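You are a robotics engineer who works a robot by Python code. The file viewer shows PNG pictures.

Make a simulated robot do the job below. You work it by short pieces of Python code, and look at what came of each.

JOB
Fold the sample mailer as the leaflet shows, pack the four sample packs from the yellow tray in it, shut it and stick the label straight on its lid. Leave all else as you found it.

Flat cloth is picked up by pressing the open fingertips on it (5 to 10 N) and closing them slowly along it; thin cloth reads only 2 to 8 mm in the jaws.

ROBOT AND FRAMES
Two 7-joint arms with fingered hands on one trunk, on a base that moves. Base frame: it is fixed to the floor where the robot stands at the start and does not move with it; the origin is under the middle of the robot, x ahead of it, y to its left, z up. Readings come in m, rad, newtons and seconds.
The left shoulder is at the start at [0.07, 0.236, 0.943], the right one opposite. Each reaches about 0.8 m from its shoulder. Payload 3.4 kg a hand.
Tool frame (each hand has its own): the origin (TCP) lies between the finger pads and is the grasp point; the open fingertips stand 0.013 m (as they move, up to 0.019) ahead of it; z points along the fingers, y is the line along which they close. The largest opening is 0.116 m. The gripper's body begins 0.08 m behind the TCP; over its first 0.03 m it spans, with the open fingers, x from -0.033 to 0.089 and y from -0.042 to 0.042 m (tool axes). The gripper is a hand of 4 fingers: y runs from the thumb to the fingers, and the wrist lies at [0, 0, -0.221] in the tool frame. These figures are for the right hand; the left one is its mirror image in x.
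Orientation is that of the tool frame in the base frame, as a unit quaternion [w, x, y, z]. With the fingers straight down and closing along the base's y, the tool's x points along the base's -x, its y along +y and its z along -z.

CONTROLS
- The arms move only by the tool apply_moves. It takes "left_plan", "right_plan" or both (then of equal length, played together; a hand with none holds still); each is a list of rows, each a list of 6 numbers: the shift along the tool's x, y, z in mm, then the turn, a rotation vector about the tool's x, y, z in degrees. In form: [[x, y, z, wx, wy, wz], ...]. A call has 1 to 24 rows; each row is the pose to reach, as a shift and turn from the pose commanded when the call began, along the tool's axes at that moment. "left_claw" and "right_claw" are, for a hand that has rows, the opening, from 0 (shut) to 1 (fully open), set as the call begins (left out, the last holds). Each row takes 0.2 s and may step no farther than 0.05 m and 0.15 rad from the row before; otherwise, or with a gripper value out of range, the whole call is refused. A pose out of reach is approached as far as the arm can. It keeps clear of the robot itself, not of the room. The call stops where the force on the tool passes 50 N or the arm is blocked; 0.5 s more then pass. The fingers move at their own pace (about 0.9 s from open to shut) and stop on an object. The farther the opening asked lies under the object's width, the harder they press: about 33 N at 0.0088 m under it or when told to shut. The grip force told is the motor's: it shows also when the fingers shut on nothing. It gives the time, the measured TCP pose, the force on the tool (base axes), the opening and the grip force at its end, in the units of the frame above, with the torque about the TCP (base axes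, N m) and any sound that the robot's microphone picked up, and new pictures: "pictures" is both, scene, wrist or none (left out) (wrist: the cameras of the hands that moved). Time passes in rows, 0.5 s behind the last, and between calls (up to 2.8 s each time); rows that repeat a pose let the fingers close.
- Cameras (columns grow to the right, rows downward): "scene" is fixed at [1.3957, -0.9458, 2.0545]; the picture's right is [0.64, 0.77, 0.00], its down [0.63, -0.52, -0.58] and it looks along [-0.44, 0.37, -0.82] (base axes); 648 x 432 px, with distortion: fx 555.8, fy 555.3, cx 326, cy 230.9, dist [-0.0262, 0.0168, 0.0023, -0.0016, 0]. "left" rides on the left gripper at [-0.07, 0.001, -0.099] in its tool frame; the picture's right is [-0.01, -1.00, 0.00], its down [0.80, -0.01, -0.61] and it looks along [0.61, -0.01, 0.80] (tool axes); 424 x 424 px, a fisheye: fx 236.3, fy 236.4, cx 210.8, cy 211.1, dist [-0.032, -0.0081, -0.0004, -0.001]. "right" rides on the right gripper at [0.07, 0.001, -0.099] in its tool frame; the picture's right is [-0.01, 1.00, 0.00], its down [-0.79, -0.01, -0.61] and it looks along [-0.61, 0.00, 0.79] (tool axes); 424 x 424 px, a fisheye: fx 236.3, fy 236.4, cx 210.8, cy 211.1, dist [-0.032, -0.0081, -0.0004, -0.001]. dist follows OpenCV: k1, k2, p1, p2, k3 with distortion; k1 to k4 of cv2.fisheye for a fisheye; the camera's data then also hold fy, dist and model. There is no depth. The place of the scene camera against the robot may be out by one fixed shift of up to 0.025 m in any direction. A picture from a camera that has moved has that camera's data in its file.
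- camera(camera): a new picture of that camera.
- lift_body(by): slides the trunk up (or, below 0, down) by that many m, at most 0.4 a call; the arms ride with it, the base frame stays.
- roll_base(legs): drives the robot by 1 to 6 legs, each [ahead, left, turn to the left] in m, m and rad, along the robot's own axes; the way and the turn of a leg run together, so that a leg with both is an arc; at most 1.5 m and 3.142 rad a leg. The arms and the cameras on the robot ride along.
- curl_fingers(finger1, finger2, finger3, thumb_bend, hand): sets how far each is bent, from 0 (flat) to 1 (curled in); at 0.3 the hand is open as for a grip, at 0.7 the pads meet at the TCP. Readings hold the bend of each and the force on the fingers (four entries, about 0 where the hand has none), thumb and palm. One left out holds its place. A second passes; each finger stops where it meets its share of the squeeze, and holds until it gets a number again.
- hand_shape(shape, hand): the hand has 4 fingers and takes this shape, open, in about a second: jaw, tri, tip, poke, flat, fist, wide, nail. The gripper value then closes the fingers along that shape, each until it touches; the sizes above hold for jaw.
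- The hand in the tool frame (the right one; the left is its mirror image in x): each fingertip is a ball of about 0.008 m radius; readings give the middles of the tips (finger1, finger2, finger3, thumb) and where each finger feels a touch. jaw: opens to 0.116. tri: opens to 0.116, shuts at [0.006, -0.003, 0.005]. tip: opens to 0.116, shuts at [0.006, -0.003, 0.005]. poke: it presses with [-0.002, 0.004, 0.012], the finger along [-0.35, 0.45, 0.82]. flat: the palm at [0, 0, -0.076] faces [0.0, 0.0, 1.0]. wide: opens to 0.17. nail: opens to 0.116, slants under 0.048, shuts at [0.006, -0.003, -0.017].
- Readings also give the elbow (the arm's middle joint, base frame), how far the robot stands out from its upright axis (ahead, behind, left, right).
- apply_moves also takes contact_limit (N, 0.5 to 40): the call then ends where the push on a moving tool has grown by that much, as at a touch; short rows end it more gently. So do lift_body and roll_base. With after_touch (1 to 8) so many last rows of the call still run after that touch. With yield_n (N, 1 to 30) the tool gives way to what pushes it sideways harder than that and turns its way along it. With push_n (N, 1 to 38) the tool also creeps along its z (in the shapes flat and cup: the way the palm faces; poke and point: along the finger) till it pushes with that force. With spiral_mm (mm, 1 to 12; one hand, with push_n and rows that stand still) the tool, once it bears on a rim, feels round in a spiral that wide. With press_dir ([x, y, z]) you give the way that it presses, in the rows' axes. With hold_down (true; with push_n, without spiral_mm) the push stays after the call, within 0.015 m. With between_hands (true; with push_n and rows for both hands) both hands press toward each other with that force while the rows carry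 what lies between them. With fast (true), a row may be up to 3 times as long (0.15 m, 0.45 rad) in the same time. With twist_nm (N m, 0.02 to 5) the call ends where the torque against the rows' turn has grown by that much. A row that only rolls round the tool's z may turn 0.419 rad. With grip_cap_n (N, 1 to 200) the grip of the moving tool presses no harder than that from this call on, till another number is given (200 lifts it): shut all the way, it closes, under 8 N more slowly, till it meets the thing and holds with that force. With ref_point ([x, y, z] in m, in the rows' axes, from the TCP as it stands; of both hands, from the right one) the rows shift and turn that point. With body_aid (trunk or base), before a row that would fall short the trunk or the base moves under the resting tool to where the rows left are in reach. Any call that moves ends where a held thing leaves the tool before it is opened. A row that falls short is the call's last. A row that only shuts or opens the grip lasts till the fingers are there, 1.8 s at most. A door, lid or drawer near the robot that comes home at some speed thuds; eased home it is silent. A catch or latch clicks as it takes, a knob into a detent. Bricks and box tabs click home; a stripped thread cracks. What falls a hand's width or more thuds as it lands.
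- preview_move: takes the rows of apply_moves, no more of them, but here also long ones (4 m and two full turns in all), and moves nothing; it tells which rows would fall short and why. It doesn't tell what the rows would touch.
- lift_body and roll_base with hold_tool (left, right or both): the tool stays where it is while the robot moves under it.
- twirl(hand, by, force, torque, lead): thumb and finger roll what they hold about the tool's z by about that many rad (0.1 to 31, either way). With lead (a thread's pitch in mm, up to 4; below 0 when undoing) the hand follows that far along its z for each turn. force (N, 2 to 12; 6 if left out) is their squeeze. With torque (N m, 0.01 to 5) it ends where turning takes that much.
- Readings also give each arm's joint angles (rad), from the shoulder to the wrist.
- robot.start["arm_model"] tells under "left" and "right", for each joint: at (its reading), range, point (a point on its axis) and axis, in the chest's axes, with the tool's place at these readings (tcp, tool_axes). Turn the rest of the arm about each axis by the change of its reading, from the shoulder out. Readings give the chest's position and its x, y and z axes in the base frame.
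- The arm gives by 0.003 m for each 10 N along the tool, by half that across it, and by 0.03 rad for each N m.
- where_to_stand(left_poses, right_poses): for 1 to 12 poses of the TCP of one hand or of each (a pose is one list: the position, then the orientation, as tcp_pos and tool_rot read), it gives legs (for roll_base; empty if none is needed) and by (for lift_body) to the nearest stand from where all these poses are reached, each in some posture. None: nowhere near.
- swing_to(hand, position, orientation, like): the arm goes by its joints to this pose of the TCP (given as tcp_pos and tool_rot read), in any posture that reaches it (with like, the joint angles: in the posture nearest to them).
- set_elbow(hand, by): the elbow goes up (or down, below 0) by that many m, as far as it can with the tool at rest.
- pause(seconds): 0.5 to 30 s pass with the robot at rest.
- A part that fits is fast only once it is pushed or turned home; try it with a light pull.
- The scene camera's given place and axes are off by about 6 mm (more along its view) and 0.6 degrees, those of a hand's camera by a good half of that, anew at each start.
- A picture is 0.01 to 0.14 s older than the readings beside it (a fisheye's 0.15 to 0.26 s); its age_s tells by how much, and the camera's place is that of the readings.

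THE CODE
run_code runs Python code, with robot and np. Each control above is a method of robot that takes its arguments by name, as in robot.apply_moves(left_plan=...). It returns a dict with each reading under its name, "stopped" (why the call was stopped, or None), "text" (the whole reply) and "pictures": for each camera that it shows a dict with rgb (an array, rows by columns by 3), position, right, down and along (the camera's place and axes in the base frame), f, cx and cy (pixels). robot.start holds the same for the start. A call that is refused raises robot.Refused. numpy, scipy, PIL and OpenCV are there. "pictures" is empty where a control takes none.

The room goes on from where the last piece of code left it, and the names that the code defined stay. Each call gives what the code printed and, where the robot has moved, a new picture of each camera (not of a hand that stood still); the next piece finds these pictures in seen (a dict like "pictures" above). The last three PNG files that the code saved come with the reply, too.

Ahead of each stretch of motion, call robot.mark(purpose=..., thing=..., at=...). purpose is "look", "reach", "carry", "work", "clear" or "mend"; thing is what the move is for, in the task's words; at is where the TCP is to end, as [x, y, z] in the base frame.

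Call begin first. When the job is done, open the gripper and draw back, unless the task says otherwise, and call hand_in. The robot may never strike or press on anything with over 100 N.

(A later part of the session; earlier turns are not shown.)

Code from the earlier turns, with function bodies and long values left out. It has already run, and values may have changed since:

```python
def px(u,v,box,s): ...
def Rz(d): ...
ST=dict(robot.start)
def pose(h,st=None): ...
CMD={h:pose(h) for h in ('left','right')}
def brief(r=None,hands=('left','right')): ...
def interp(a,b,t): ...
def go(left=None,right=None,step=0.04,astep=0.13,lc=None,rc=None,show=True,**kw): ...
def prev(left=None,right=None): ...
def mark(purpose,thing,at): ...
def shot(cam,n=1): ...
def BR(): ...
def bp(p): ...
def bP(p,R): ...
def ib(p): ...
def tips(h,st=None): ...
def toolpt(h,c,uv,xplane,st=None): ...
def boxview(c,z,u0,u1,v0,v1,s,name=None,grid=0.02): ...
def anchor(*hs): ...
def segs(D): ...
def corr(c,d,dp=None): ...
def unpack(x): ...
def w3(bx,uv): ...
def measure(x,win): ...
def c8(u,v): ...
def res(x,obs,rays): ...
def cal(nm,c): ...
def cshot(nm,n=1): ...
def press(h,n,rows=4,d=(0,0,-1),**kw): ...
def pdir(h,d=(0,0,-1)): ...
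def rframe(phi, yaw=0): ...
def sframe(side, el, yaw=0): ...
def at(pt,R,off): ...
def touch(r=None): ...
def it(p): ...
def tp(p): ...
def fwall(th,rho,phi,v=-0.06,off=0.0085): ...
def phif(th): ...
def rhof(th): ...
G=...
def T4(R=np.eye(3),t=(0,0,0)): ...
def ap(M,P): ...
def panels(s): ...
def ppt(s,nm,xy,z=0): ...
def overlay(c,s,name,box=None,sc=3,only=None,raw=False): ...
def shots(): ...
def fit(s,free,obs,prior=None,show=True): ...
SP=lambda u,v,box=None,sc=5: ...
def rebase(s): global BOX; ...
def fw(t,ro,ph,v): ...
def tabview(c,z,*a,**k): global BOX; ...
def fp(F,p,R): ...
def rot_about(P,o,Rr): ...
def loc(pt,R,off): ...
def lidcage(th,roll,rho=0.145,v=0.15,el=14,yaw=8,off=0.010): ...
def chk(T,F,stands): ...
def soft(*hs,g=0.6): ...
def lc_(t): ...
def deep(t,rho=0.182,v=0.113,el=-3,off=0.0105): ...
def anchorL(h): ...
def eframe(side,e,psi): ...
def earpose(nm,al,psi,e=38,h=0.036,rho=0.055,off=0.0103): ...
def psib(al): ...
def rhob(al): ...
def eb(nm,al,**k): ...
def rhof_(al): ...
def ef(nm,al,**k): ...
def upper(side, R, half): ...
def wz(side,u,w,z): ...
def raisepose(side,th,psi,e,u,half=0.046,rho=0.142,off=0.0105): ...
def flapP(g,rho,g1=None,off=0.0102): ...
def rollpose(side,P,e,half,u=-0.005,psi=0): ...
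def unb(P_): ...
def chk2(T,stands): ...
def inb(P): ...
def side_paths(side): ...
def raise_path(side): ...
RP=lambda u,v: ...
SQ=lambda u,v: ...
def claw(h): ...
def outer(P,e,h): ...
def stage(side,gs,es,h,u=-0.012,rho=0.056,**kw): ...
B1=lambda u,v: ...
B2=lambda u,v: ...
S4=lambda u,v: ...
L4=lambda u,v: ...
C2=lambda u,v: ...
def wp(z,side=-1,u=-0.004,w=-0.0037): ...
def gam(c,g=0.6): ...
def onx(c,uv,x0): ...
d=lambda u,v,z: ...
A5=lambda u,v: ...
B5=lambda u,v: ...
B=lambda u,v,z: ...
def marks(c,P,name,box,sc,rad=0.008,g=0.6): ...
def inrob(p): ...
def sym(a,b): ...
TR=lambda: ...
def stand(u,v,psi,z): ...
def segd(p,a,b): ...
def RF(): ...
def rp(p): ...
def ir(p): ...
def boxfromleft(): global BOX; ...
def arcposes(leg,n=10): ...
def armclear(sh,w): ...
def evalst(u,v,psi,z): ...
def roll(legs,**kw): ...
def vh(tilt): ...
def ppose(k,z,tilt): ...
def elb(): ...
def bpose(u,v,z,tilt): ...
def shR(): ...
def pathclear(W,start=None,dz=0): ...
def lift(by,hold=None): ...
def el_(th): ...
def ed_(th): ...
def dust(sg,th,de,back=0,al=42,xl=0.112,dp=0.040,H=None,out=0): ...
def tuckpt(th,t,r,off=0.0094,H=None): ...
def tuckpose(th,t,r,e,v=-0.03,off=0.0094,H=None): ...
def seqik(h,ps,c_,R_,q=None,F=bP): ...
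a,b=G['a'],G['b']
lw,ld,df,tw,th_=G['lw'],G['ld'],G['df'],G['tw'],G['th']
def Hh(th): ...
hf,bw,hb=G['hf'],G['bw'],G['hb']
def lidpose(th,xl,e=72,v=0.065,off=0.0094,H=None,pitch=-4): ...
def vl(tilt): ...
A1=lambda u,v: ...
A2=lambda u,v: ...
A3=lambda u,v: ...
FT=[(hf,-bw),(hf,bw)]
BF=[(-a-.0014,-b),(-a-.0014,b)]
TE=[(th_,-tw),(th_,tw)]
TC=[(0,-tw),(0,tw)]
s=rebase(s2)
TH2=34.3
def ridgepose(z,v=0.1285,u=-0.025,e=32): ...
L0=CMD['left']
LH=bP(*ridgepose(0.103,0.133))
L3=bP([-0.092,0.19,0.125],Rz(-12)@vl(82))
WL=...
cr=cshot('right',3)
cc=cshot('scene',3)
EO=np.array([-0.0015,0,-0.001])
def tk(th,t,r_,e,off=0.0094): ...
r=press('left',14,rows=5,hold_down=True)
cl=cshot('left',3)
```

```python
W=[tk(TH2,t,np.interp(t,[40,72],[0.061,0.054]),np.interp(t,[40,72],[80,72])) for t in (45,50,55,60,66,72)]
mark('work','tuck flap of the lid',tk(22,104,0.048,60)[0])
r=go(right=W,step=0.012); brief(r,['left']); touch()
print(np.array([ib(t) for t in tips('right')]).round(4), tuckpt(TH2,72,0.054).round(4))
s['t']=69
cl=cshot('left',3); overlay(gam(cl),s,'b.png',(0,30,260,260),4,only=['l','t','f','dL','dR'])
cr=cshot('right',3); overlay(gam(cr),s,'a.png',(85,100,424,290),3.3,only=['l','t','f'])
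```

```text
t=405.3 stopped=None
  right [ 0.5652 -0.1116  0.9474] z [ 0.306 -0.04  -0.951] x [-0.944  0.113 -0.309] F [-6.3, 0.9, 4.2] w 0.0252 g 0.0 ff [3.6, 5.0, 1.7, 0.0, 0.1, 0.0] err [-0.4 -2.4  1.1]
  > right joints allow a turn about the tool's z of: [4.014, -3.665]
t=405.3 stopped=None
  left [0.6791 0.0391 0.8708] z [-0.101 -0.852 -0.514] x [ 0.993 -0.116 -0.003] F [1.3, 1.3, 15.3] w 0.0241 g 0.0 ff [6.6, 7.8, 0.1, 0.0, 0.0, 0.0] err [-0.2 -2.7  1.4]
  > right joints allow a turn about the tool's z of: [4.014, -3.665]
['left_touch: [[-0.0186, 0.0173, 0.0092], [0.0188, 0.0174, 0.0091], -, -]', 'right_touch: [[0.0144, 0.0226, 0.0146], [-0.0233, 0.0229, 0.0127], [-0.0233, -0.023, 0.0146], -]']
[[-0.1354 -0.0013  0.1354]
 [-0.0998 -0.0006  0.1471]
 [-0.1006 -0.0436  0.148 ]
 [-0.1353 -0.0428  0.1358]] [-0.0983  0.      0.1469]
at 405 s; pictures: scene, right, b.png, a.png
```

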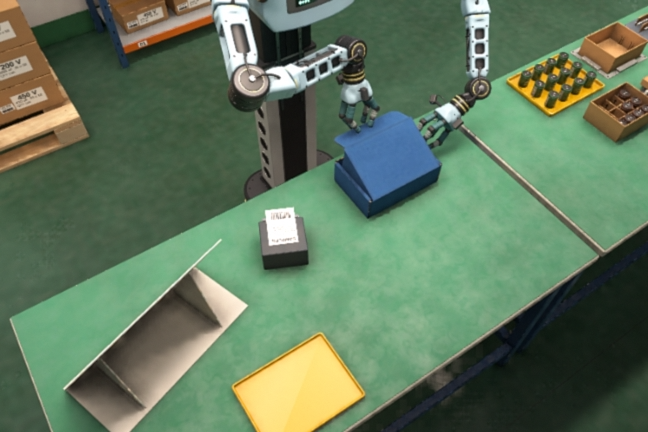

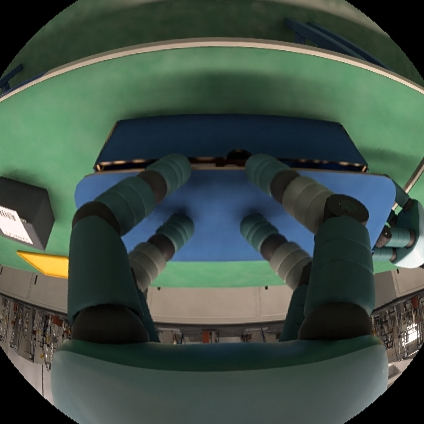

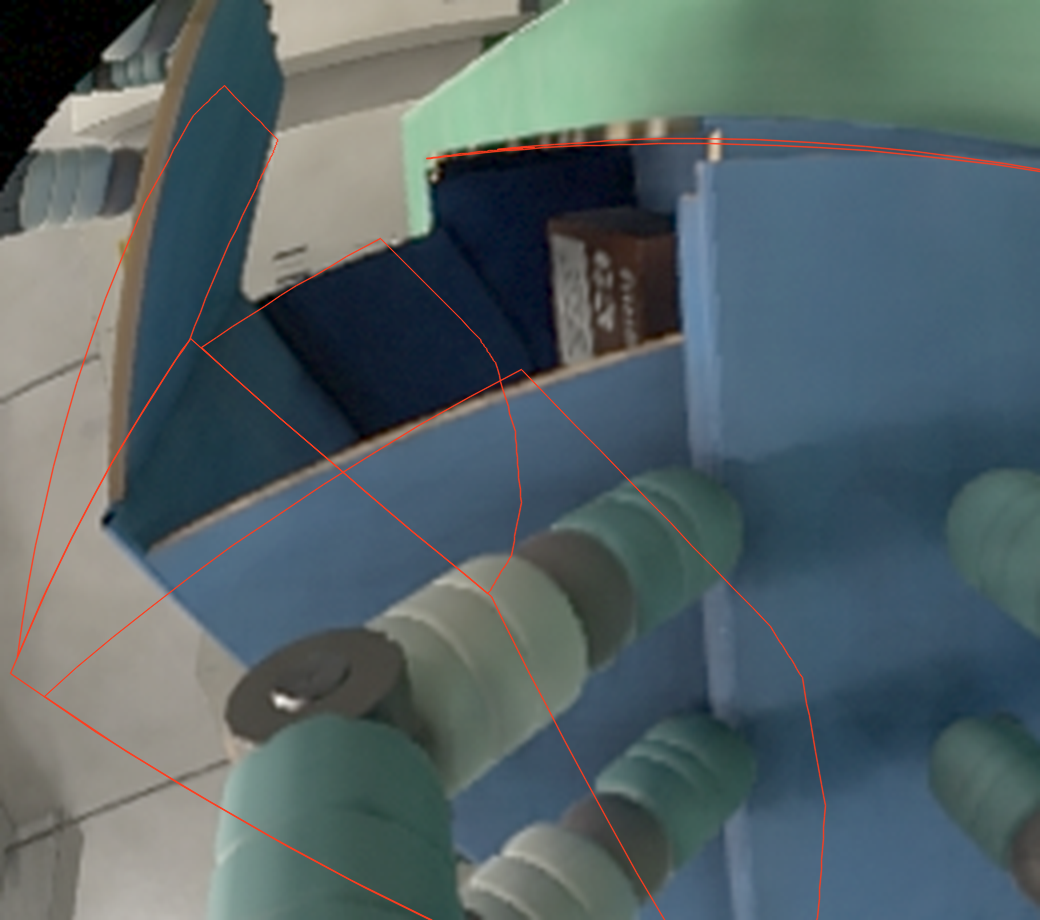

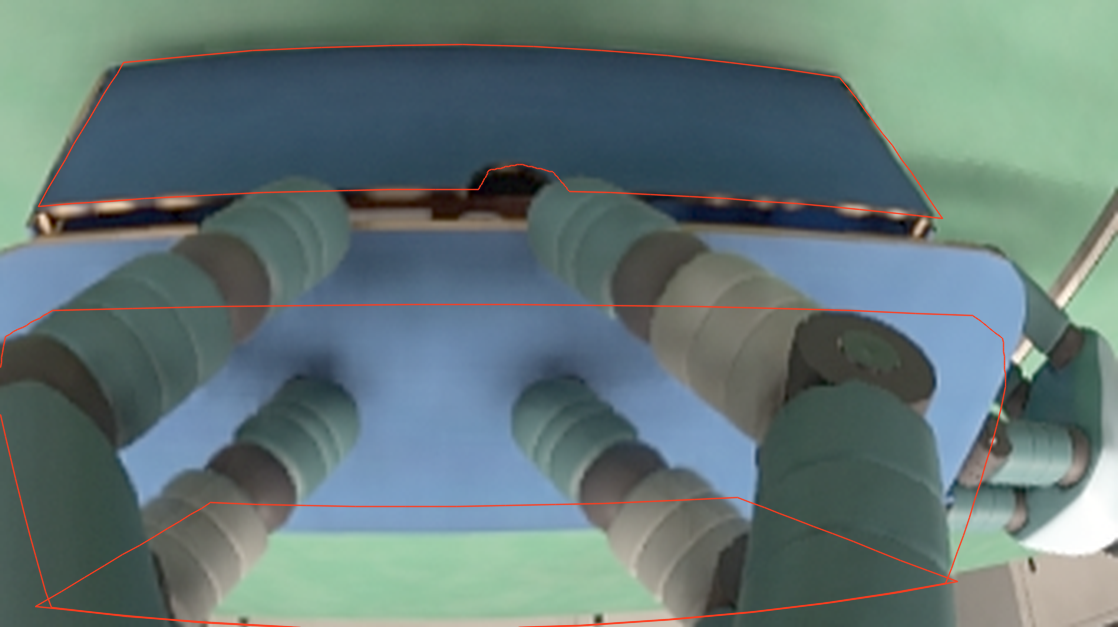

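```python
A1=lambda u,v:px(u,v,(85,100),3.3); A2=lambda u,v:px(u,v,(0,30),4)
obs=[(cr,'f',FT,A1(190,201)),(cr,'f',FT,A1(400,193)),(cr,'f',FT,A1(790,204)),(cr,'f',(hf,bw),A1(38,211)),(cr,'f',(hf,-bw),A1(930,222)),
(cr,'base',(-a-.001,-b),A1(112,67)),(cr,'base',BF,A1(450,44)),(cr,'base',(-a-.001,b),A1(845,77)),
(cr,'t',TE,A1(440,227)),(cr,'t',TE,A1(800,235)),(cr,'t',TC,A1(440,531)),
(cl,'l',(ld,lw),A2(106,520)),(cl,'l',(ld,-lw),A2(243,298)),(cl,'t',[(0,tw),(th_,tw)],A2(160,130)),(cl,'f',(hf,bw),A2(433,165)),(cl,'dL',[(df,-0.135),(0,-0.158)],A2(680,341))]
s2=fit(s,['u','v','yaw','f','b','l','t'],obs)
Pn=panels(s2)
for k,xy in [('l',(0,0)),('l',(ld,0)),('t',(th_,0)),('f',(hf,0)),('dL',(df,-0.135))]: print(k,xy,ib(ap(Pn[k][0],[xy[0],xy[1],0])).round(4))
print('theta',180-s2['b']-s2['l'])
p,R=pose('right'); print([None if t is None else ib(p+R@np.array(t)).round(4) for t in ST['right_touch']])
overlay(gam(cl),s2,'b.png',(0,0,260,260),4,only=['l','t','f','dL','dR'])
overlay(gam(cr),s2,'a.png',(85,100,424,290),3.3,only=['l','t','f'])
```

```text
{'u': 0.0014, 'v': -0.0008, 'yaw': 0.4778, 'f': 84.9834, 'b': 87.6826, 'l': 66.108, 't': 44.1186}
res [ 0.2  0.3  0.3 -0.5  0.6  2.2 -1.1 -0.4  0.2 -0.2 -0.  -0.1  0.5  0.   0.4  1.3  4.7 -1.1 -0.2  0.3 -1.7 -0.1 -0.8]
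l (0, 0) [ 0.088  -0.0001  0.0801]
l (0.1638, 0) [-0.059  -0.0013  0.1525]
t (0.0725, 0) [-0.1279 -0.0019  0.1302]
f (0.079, 0) [-0.0889 -0.0016  0.0797]
dL (0.069, -0.135) [-0.0646  0.1154  0.0779]
theta 26.209435340956944
[array([-0.1287,  0.0001,  0.1275]), array([-0.0934,  0.0004,  0.1409]), array([-0.0929, -0.0455,  0.1393]), None]
at 405 s; pictures: b.png, a.png
```

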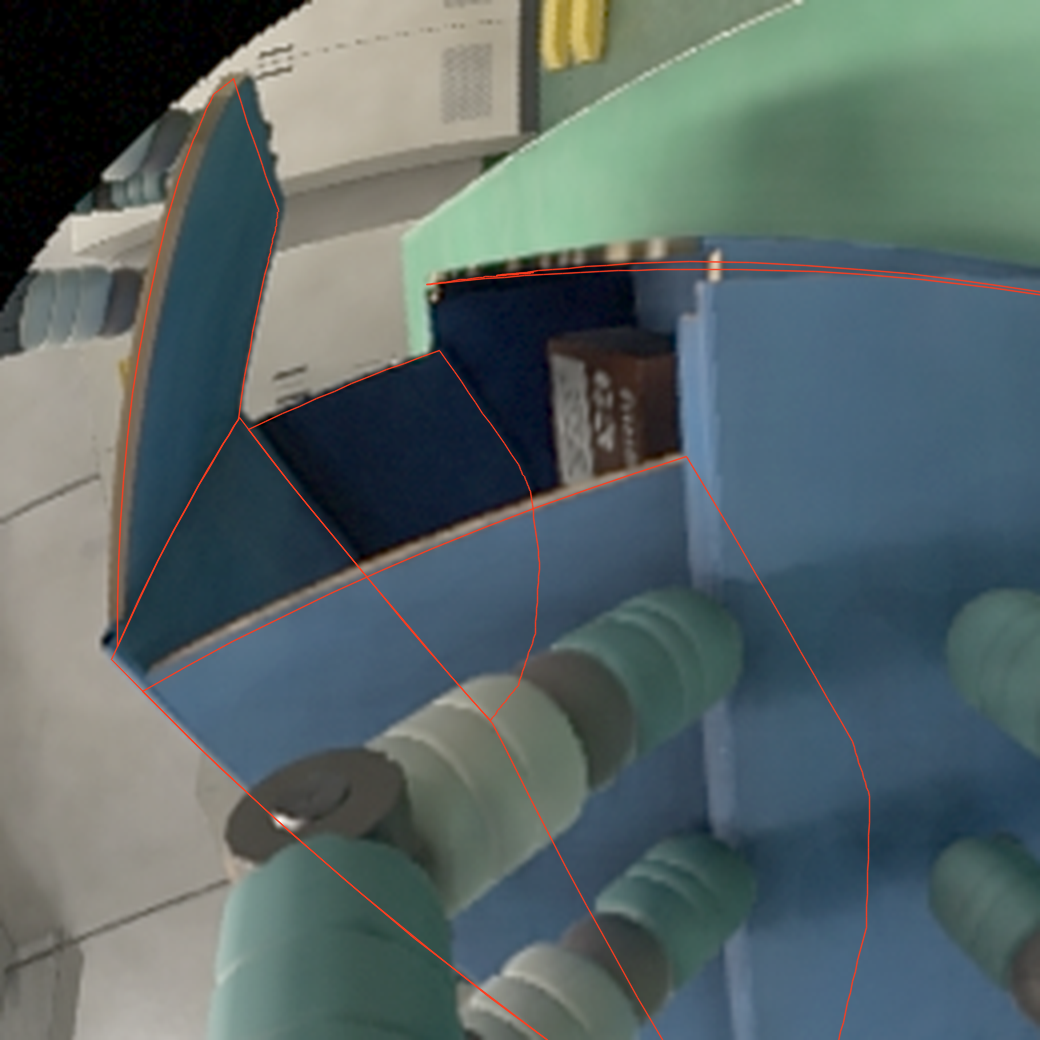

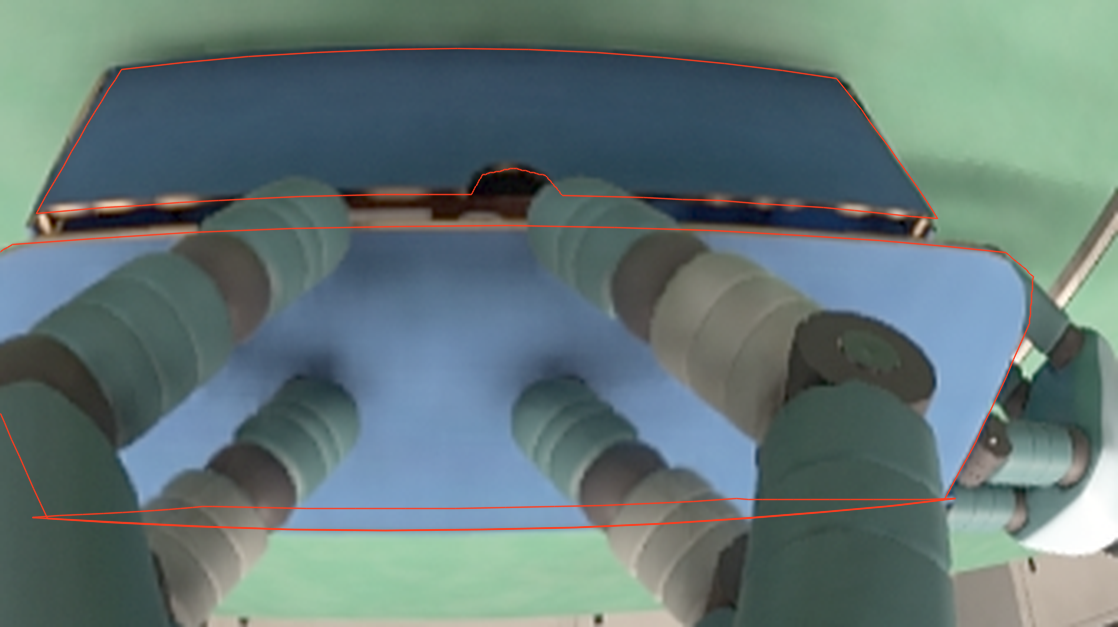

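```python
s=rebase(s2); HG=np.array([0.0866,0,0.0801])
def hookpose(th,t,be,v=0.025,gap=0.0,off=0.0100,H=None):
    b_r=np.radians(be); De=(0.0295+gap-off*np.sin(b_r))/np.cos(b_r)
    e=90-(t-th)-be
    return bP(*tuckpose(th,t,G['th']-De,e,v=v,off=off,H=H))
for a_r in [(27,33,28),(28,45,27),(29.5,58,26),(30.5,72,24),(31,82,18)]:
    p,R=hookpose(*a_r); print(a_r,'e',90-(a_r[1]-a_r[0])-a_r[2],'near',ib(p+R@[0.019,0,0.005]).round(4),'far',ib(p+R@[-0.019,0,0.005]).round(4),'tip',tuckpt(a_r[0],a_r[1],G['th'],off=0).round(4),'wrist',ir(p-R[:,2]*0.221).round(3))
prev(right=[hookpose(*x) for x in [(27,33,28),(28,45,27),(29.5,58,26),(30.5,72,24),(31,82,18)]]+[bP(*tuckpose(30,104,0.04,35,v=0.025))])
```

```text
(27, 33, 28) e 56 near [-0.1361  0.025   0.1385] far [-0.1046  0.025   0.1598] tip [-0.1314  0.      0.1469] wrist [0.245 0.025 0.337]
(28, 45, 27) e 46 near [-0.1308  0.025   0.1272] far [-0.1035  0.025   0.1536] tip [-0.1274  0.      0.1358] wrist [0.218 0.026 0.303]
(29.5, 58, 26) e 35.5 near [-0.122   0.025   0.1174] far [-0.0999  0.025   0.1483] tip [-0.1197  0.      0.1262] wrist [0.197 0.026 0.264]
(30.5, 72, 24) e 24.5 near [-0.1104  0.025   0.1066] far [-0.0946  0.025   0.1411] tip [-0.1088  0.      0.1152] wrist [0.184 0.026 0.218]
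(31, 82, 18) e 21 near [-0.1033  0.025   0.1005] far [-0.0897  0.025   0.136 ] tip [-0.0994  0.      0.1081] wrist [0.185 0.026 0.199]
every row is in reach
right fingertips at the last pose, as now bent (base frame): [[0.599, -0.05, 0.897], [0.62, -0.052, 0.929], [0.615, -0.094, 0.928], [0.595, -0.092, 0.898]]
at 405 s; pictures: scene
```

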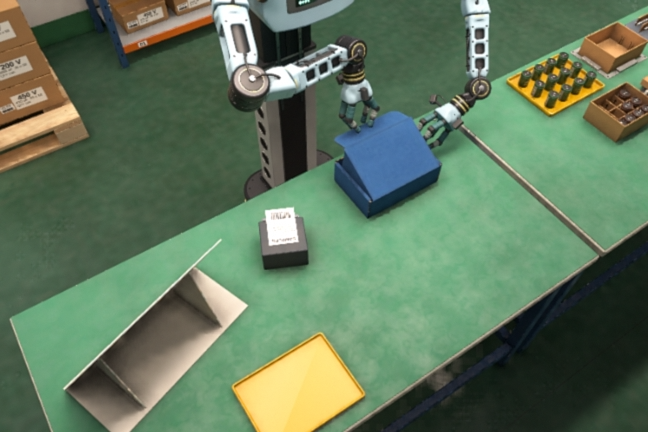

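```python
HV=0.015
H0=hookpose(27,33,28,v=HV,gap=0.004)
mark('mend','tuck flap of the lid',H0[0])
R0=CMD['right']
mid=interp(R0,H0,0.45); mid=(mid[0]+d(-0.002,-0.012,0.003),mid[1])
r=go(right=[mid,H0],step=0.012,astep=0.06); brief(r,['left']); touch()
print(np.array([ib(t) for t in tips('right')]).round(4))
s.update(t=33,l=65.3)
cl=cshot('left',3); overlay(gam(cl),s,'b.png',(0,0,260,260),4,only=['l','t','f','dL','dR'])
cr=cshot('right',3); overlay(gam(cr),s,'a.png',(85,100,424,290),3.3,only=['l','t','f'])
```

```text
t=407.1 stopped=None
  right [ 0.5722 -0.0802  0.9565] z [ 0.549 -0.062 -0.834] x [-0.828  0.096 -0.552] F [0.1, -0.6, 1.6] w 0.0247 g 0.0 ff [0.0, 0.0, 0.0, 0.0, 1.3, 0.0] err [ 0.6 -3.7  1.2]
  > right joints allow a turn about the tool's z of: [3.84, -4.014]
t=407.1 stopped=None
  left [0.6791 0.0389 0.8711] z [-0.103 -0.851 -0.514] x [ 0.993 -0.117 -0.005] F [0.8, 1.1, 15.0] w 0.0236 g 0.1 ff [6.8, 7.1, 0.0, 0.0, 0.0, 0.0] err [-0.2 -2.9  1.7]
  > right joints allow a turn about the tool's z of: [3.84, -4.014]
['left_touch: [[-0.0197, 0.0161, 0.0088], [0.0191, 0.0167, 0.0093], -, -]', 'right_touch: [-, -, -, [0.0226, -0.0229, 0.0141]]']
[[-0.1307  0.0315  0.1399]
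 [-0.0988  0.0324  0.1612]
 [-0.099  -0.0099  0.1616]
 [-0.1301 -0.0089  0.141 ]]
at 407 s; pictures: scene, right, b.png, a.png
```

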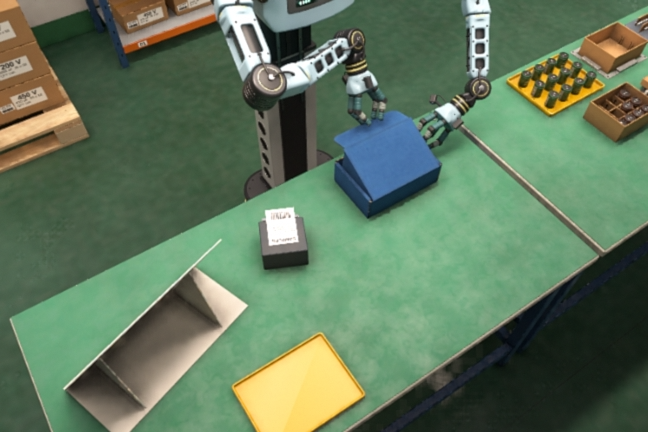

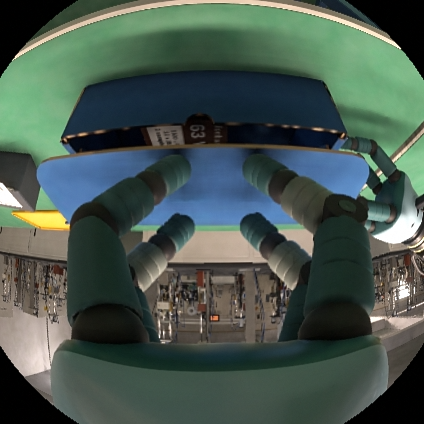

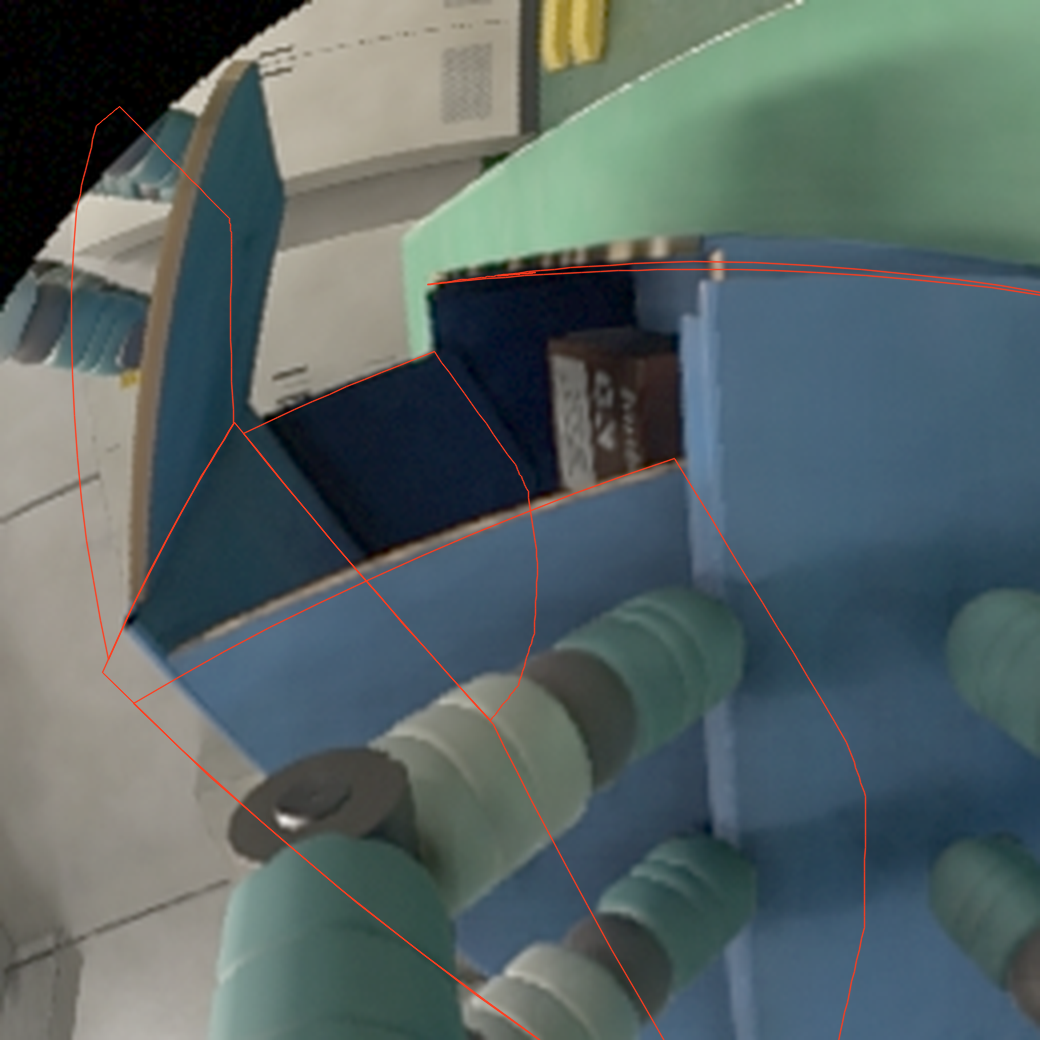

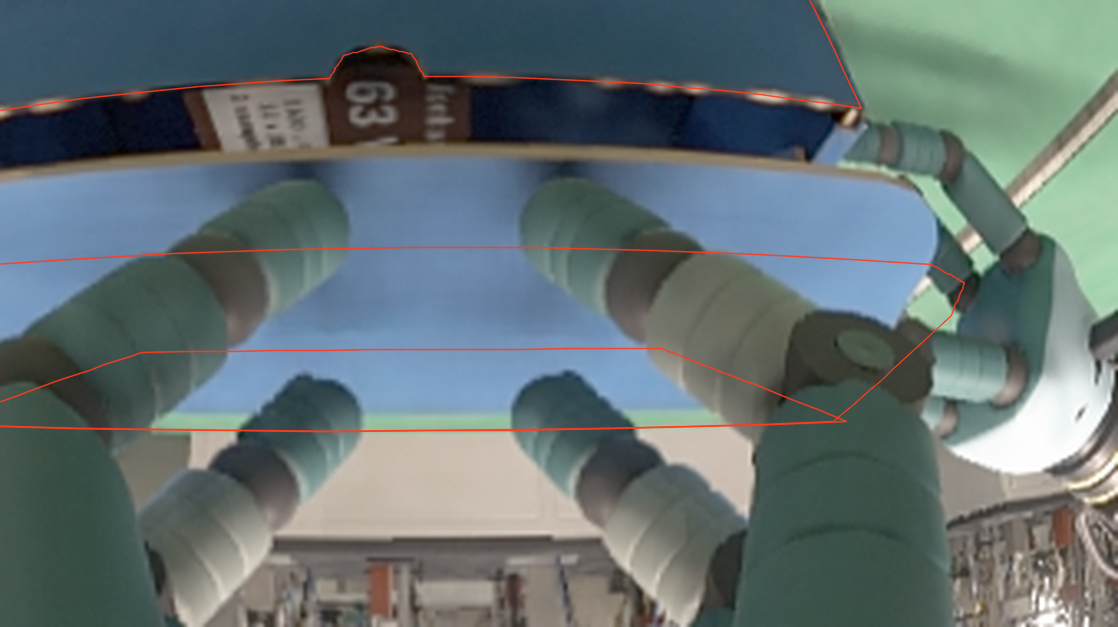

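```python
A1=lambda u,v:px(u,v,(85,100),3.3); A2=lambda u,v:px(u,v,(0,0),4)
obs=[(cr,'t',TE,A1(440,150)),(cr,'t',TE,A1(800,167)),(cr,'t',TE,A1(60,171)),(cr,'t',TC,A1(440,414)),
(cl,'l',(ld,lw),A2(128,625)),(cl,'l',(ld,-lw),A2(248,412)),(cl,'t',[(0,tw),(th_,tw)],A2(180,220)),(cl,'t',(th_,-tw+0.017),A2(284,195))]
s=fit(s,['l','t'],obs); Pn=panels(s)
for k,xy in [('l',(0,0)),('l',(ld,0)),('t',(th_,0)),('f',(hf,0))]: print(k,xy,ib(ap(Pn[k][0],[xy[0],xy[1],0])).round(4))
print('theta',180-s['b']-s['l'])
def hookpose(th,t,be,v=0.015,gap=0.0,off=0.0100,H=None):
    b_r=np.radians(be); De=(0.0295-gap-off*np.sin(b_r))/np.cos(b_r)
    e=90-(t-th)-be
    return bP(*tuckpose(th,t,G['th']-De,e,v=v,off=off,H=H))
for a_r in [(25,36,26),(26,45,26),(28,58,26),(30,72,24)]:
    p,R=hookpose(*a_r,gap=0.004); print(a_r,'e',90-(a_r[1]-a_r[0])-a_r[2],'near',ib(p+R@[0.019,0,0.005]).round(4),'far',ib(p+R@[-0.019,0,0.005]).round(4),'tip',tuckpt(a_r[0],a_r[1],G['th'],off=0).round(4))
p,R=pose('right'); print([None if t is None else ib(p+R@np.array(t)).round(4) for t in ST['right_touch']])
```

```text
{'l': 67.0789, 't': 41.49}
res [ 0.5  0.4  0.9  1.8  0.1  4.2 -0.7 -0.   1.6 -1.   2.1]
l (0, 0) [ 0.0866 -0.      0.0801]
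l (0.1638, 0) [-0.0616  0.      0.15  ]
t (0.0725, 0) [-0.1312  0.      0.1297]
f (0.079, 0) [-0.0903  0.      0.0797]
theta 25.238507505298386
(25, 36, 26) e 53 near [-0.1422  0.015   0.1269] far [-0.1119  0.015   0.1498] tip [-0.133   0.      0.1355]
(26, 45, 26) e 45 near [-0.1371  0.015   0.1185] far [-0.1102  0.015   0.1454] tip [-0.1292  0.      0.1283]
(28, 58, 26) e 34 near [-0.1267  0.015   0.1097] far [-0.1055  0.015   0.1412] tip [-0.1208  0.      0.1207]
(30, 72, 24) e 24 near [-0.1138  0.015   0.1019] far [-0.0984  0.015   0.1366] tip [-0.1091  0.      0.1135]
[None, None, None, array([-0.1287, -0.0115,  0.1307])]
at 407 s; pictures: none, as the robot has not moved
```

```python
def nearpose(u,z,e,v=0.015): return bP(*loc([u,v,z],vh(90-e),[0.019,0,0.005]))
H0=hookpose(25.2,38.5,26,gap=0.003); print(ib(H0[0]+H0[1]@[0.019,0,0.005]))
mark('mend','tuck flap of the lid',H0[0])
r=go(right=[nearpose(-0.141,0.143,55),nearpose(-0.1445,0.134,53),H0],step=0.008,astep=0.06); touch()
print(np.array([ib(t) for t in tips('right')]).round(4))
s.update(t=39)
cl=cshot('left',3); overlay(gam(cl),s,'b.png',(0,0,260,260),4,only=['l','t','f','dL','dR'])
cr=cshot('right',3); overlay(gam(cr),s,'a.png',(85,100,424,290),3.3,only=['l','t','f'])
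```

```text
[-0.1399  0.015   0.1245]
t=408.9 stopped=None
  right [ 0.5633 -0.0771  0.9425] z [ 0.625 -0.069 -0.777] x [-0.772  0.088 -0.629] F [-1.2, -0.2, 1.5] w 0.0246 g 0.0 ff [0.0, 0.0, 0.1, 0.0, 2.5, 0.0] err [ 1.4 -1.7  0.6]
  > right joints allow a turn about the tool's z of: [3.84, -3.84]
['left_touch: [[-0.0192, 0.0159, 0.0091], [0.0186, 0.0161, 0.0093], -, -]', 'right_touch: [-, -, -, [0.016, -0.0226, 0.014]]']
[[-0.139   0.033   0.1255]
 [-0.1087  0.0346  0.149 ]
 [-0.1089 -0.0077  0.1493]
 [-0.138  -0.0063  0.1263]]
at 409 s; pictures: scene, right, b.png, a.png
```

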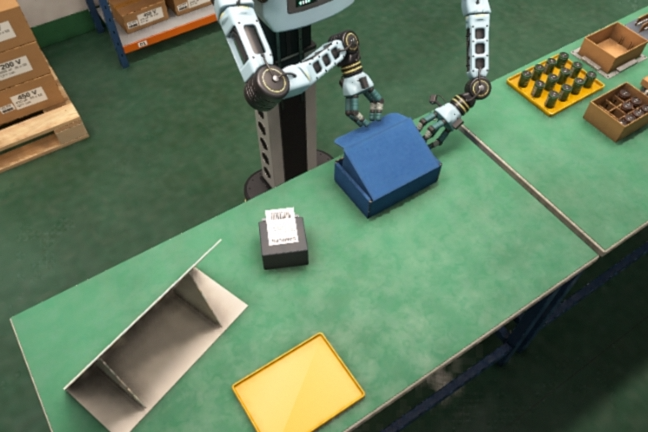

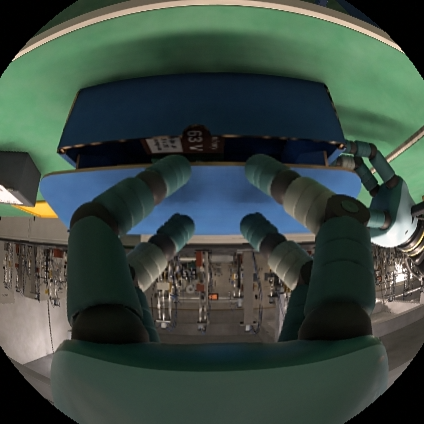

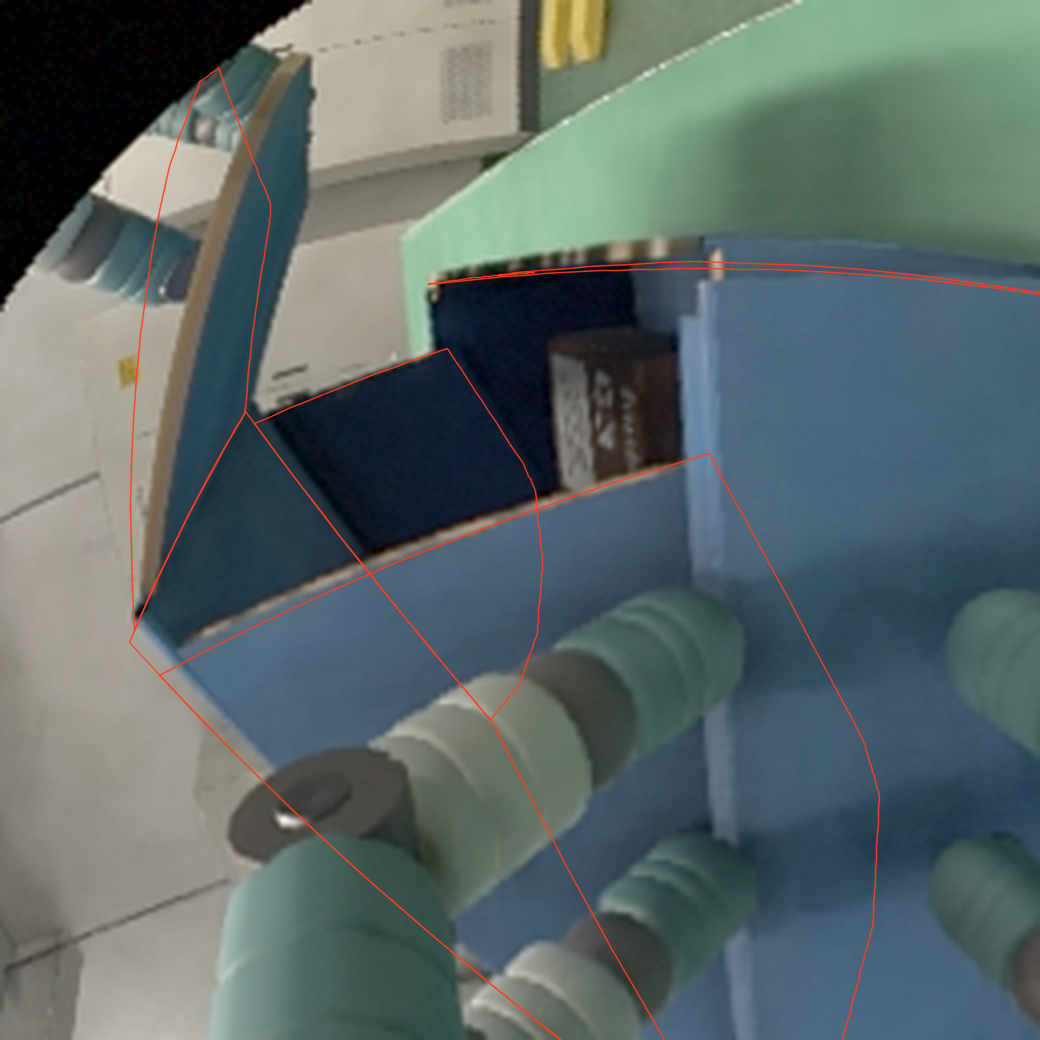

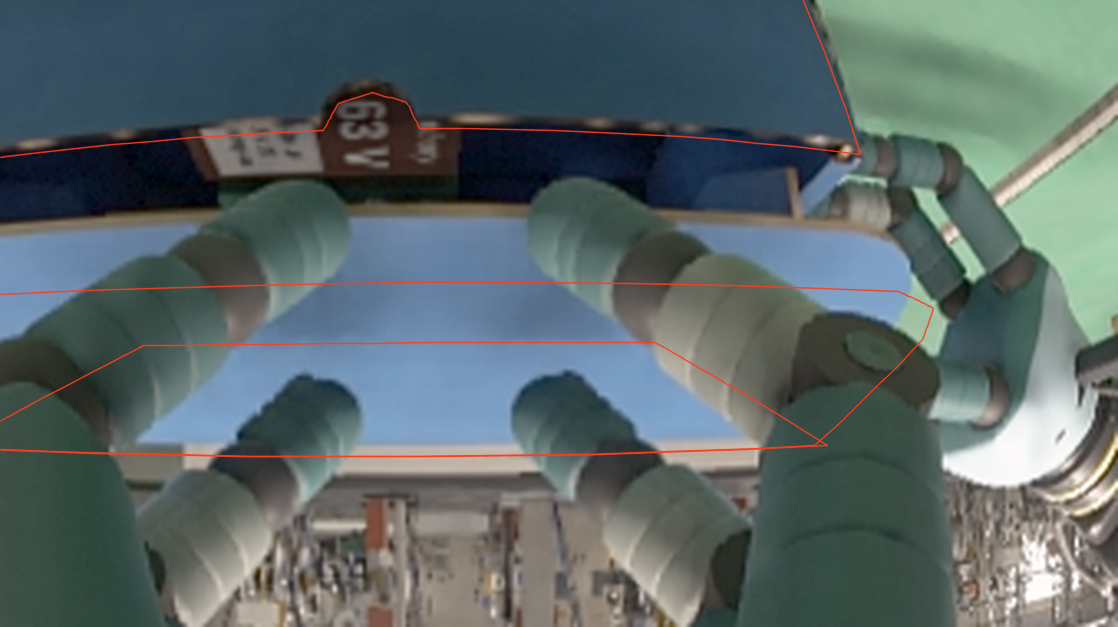

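```python
r=go(right=[nearpose(-0.150,0.1245,51),nearpose(-0.151,0.121,50)],step=0.006,astep=0.06); touch()
print(np.array([ib(t) for t in tips('right')]).round(4))
s.update(t=39,l=67.5)
cl=cshot('left',3); overlay(gam(cl),s,'b.png',(0,0,260,260),4,only=['l','t','f','dL','dR'])
cr=cshot('right',3); overlay(gam(cr),s,'a.png',(85,100,424,290),3.3,only=['l','t','f'])
```

```text
t=410.8 stopped=None
  right [ 0.553  -0.0767  0.9389] z [ 0.636 -0.07  -0.768] x [-0.763  0.087 -0.64 ] F [-1.5, 0.5, 0.7] w 0.0267 g 0.2 ff [0.1, 0.0, 0.7, 0.1, 0.0, 0.0] err [ 2.3 -2.5  0.4]
  > right joints allow a turn about the tool's z of: [3.84, -3.665]
['left_touch: [[-0.0187, 0.0168, 0.0085], [0.0194, 0.0157, 0.0087], -, -]', 'right_touch: [-, -, [-0.0141, -0.022, 0.0149], -]']
[[-0.1493  0.0335  0.1222]
 [-0.1202  0.0332  0.1475]
 [-0.1194 -0.0086  0.1467]
 [-0.1477 -0.0088  0.1219]]
at 411 s; pictures: scene, right, b.png, a.png
```

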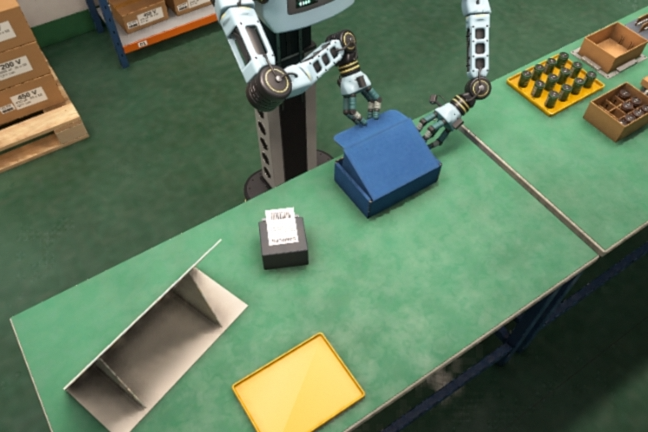

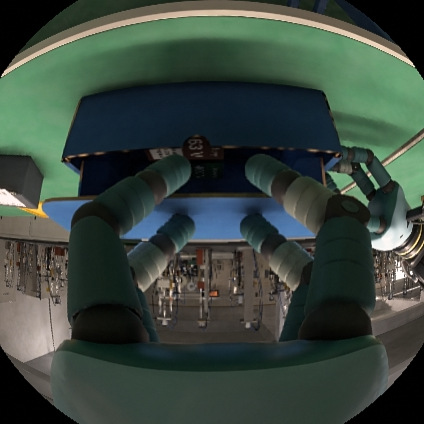

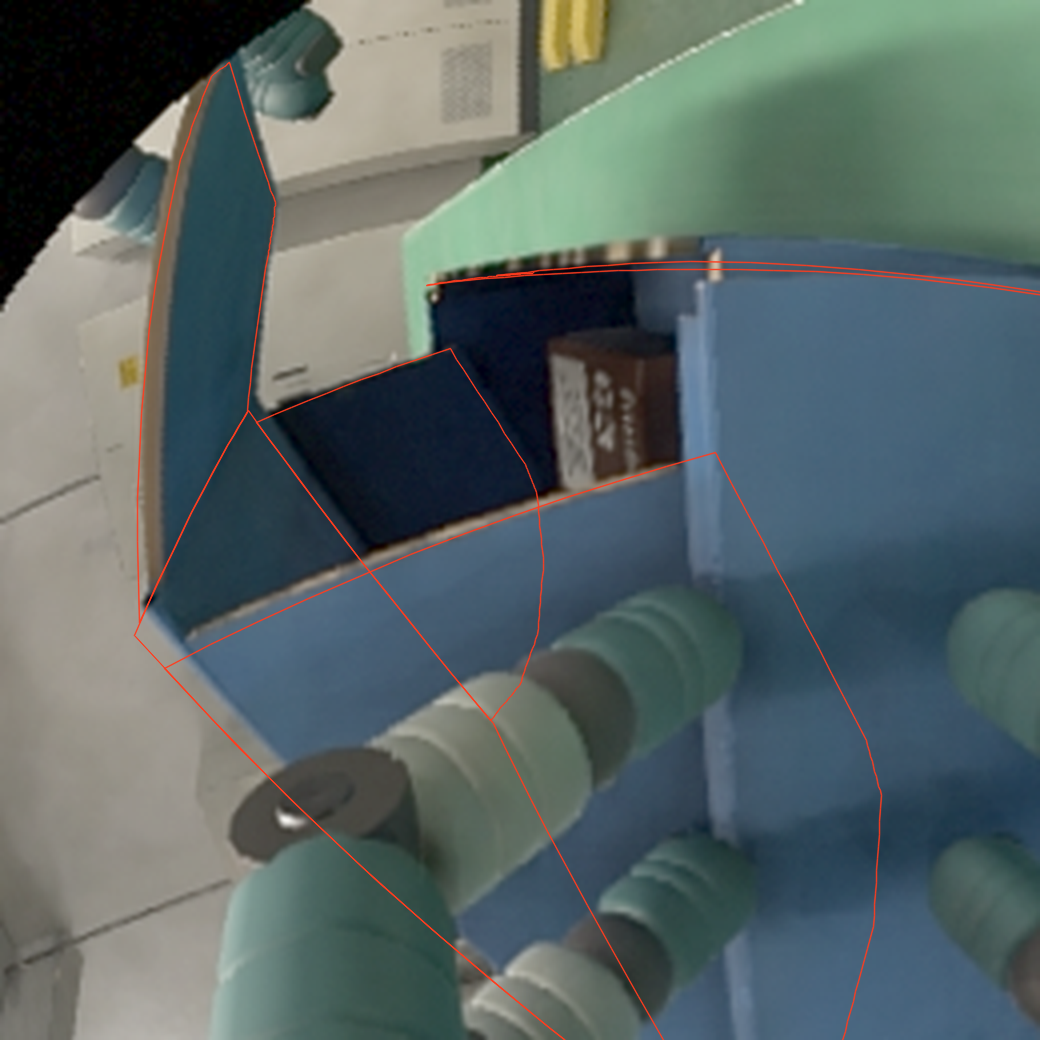

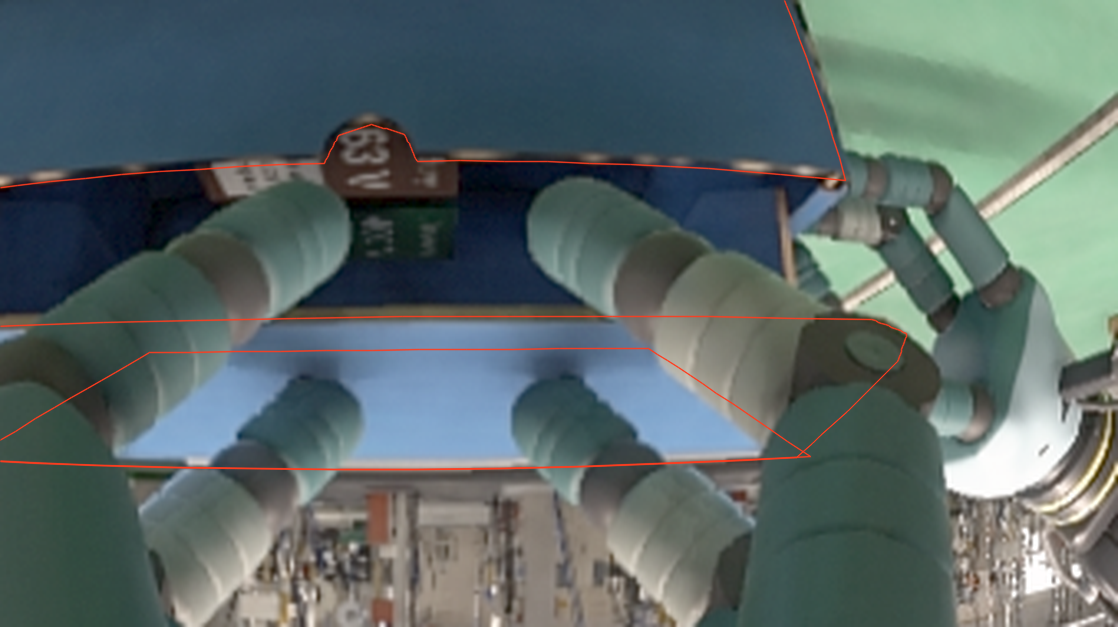

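```python
mark('work','tuck flap of the lid',hookpose(30,72,24)[0])
r=press('left',22,rows=3,hold_down=True)
EO=np.array([-0.0005,0.001,0])
def hk(*a_r,**k):
    p,R=hookpose(*a_r,**k); return (p+d(*EO),R)
W=[hk(24.2,39,28,gap=0.003),hk(24.8,43,28),hk(25.8,48,27),hk(27,54,26.5),hk(28,60,26),hk(29,66,25)]
r=go(right=W,step=0.008,astep=0.07,contact_limit=14); brief(r,['left']); touch()
print(np.array([ib(t) for t in tips('right')]).round(4))
s.update(t=66,l=180-s['b']-29)
cl=cshot('left',3); overlay(gam(cl),s,'b.png',(0,0,260,260),4,only=['l','t','f','dL','dR'])
cr=cshot('right',3); overlay(gam(cr),s,'a.png',(45,100,424,290),3,only=['l','t','f'])
```

```text
t=412.0 stopped=None
  left [0.6794 0.041  0.8689] z [-0.1   -0.853 -0.512] x [ 0.993 -0.115 -0.001] F [-0.9, 3.0, 18.3] w 0.0243 g 0.1 ff [7.8, 10.2, 0.0, 0.0, 0.0, 0.1] err [0. 0. 0.]
  > left joints allow a turn about the tool's z of: [4.363, -2.269]
t=414.4 stopped=None
  right [ 0.5758 -0.0781  0.9297] z [ 0.881 -0.094 -0.464] x [-0.461  0.051 -0.886] F [-8.1, 0.6, 2.7] w 0.0262 g 0.0 ff [2.0, 3.6, 3.8, 0.1, 1.9, 0.0] err [-2.4 -1.9  2. ]
  > right joints allow a turn about the tool's z of: [3.491, -4.189]
t=414.4 stopped=None
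  left [0.6791 0.039  0.8707] z [-0.097 -0.856 -0.508] x [ 0.994 -0.113 -0.   ] F [1.6, 2.1, 23.1] w 0.0236 g 0.1 ff [11.2, 11.9, 0.0, 0.1, 0.1, 0.0] err [-0.3 -2.   1.8]
  > right joints allow a turn about the tool's z of: [3.491, -4.189]
['left_touch: [[-0.0182, 0.017, 0.0099], [0.0191, 0.0167, 0.0086], -, -]', 'right_touch: [[0.0117, 0.0228, -0.0004], [-0.0138, 0.0219, 0.0143], [-0.0139, -0.022, 0.0133], [0.0117, -0.0224, -0.0005]]']
[[-0.1198  0.0346  0.1095]
 [-0.1016  0.0354  0.1432]
 [-0.1007 -0.006   0.1425]
 [-0.1181 -0.0083  0.1086]]
at 414 s; pictures: scene, right, b.png, a.png
```

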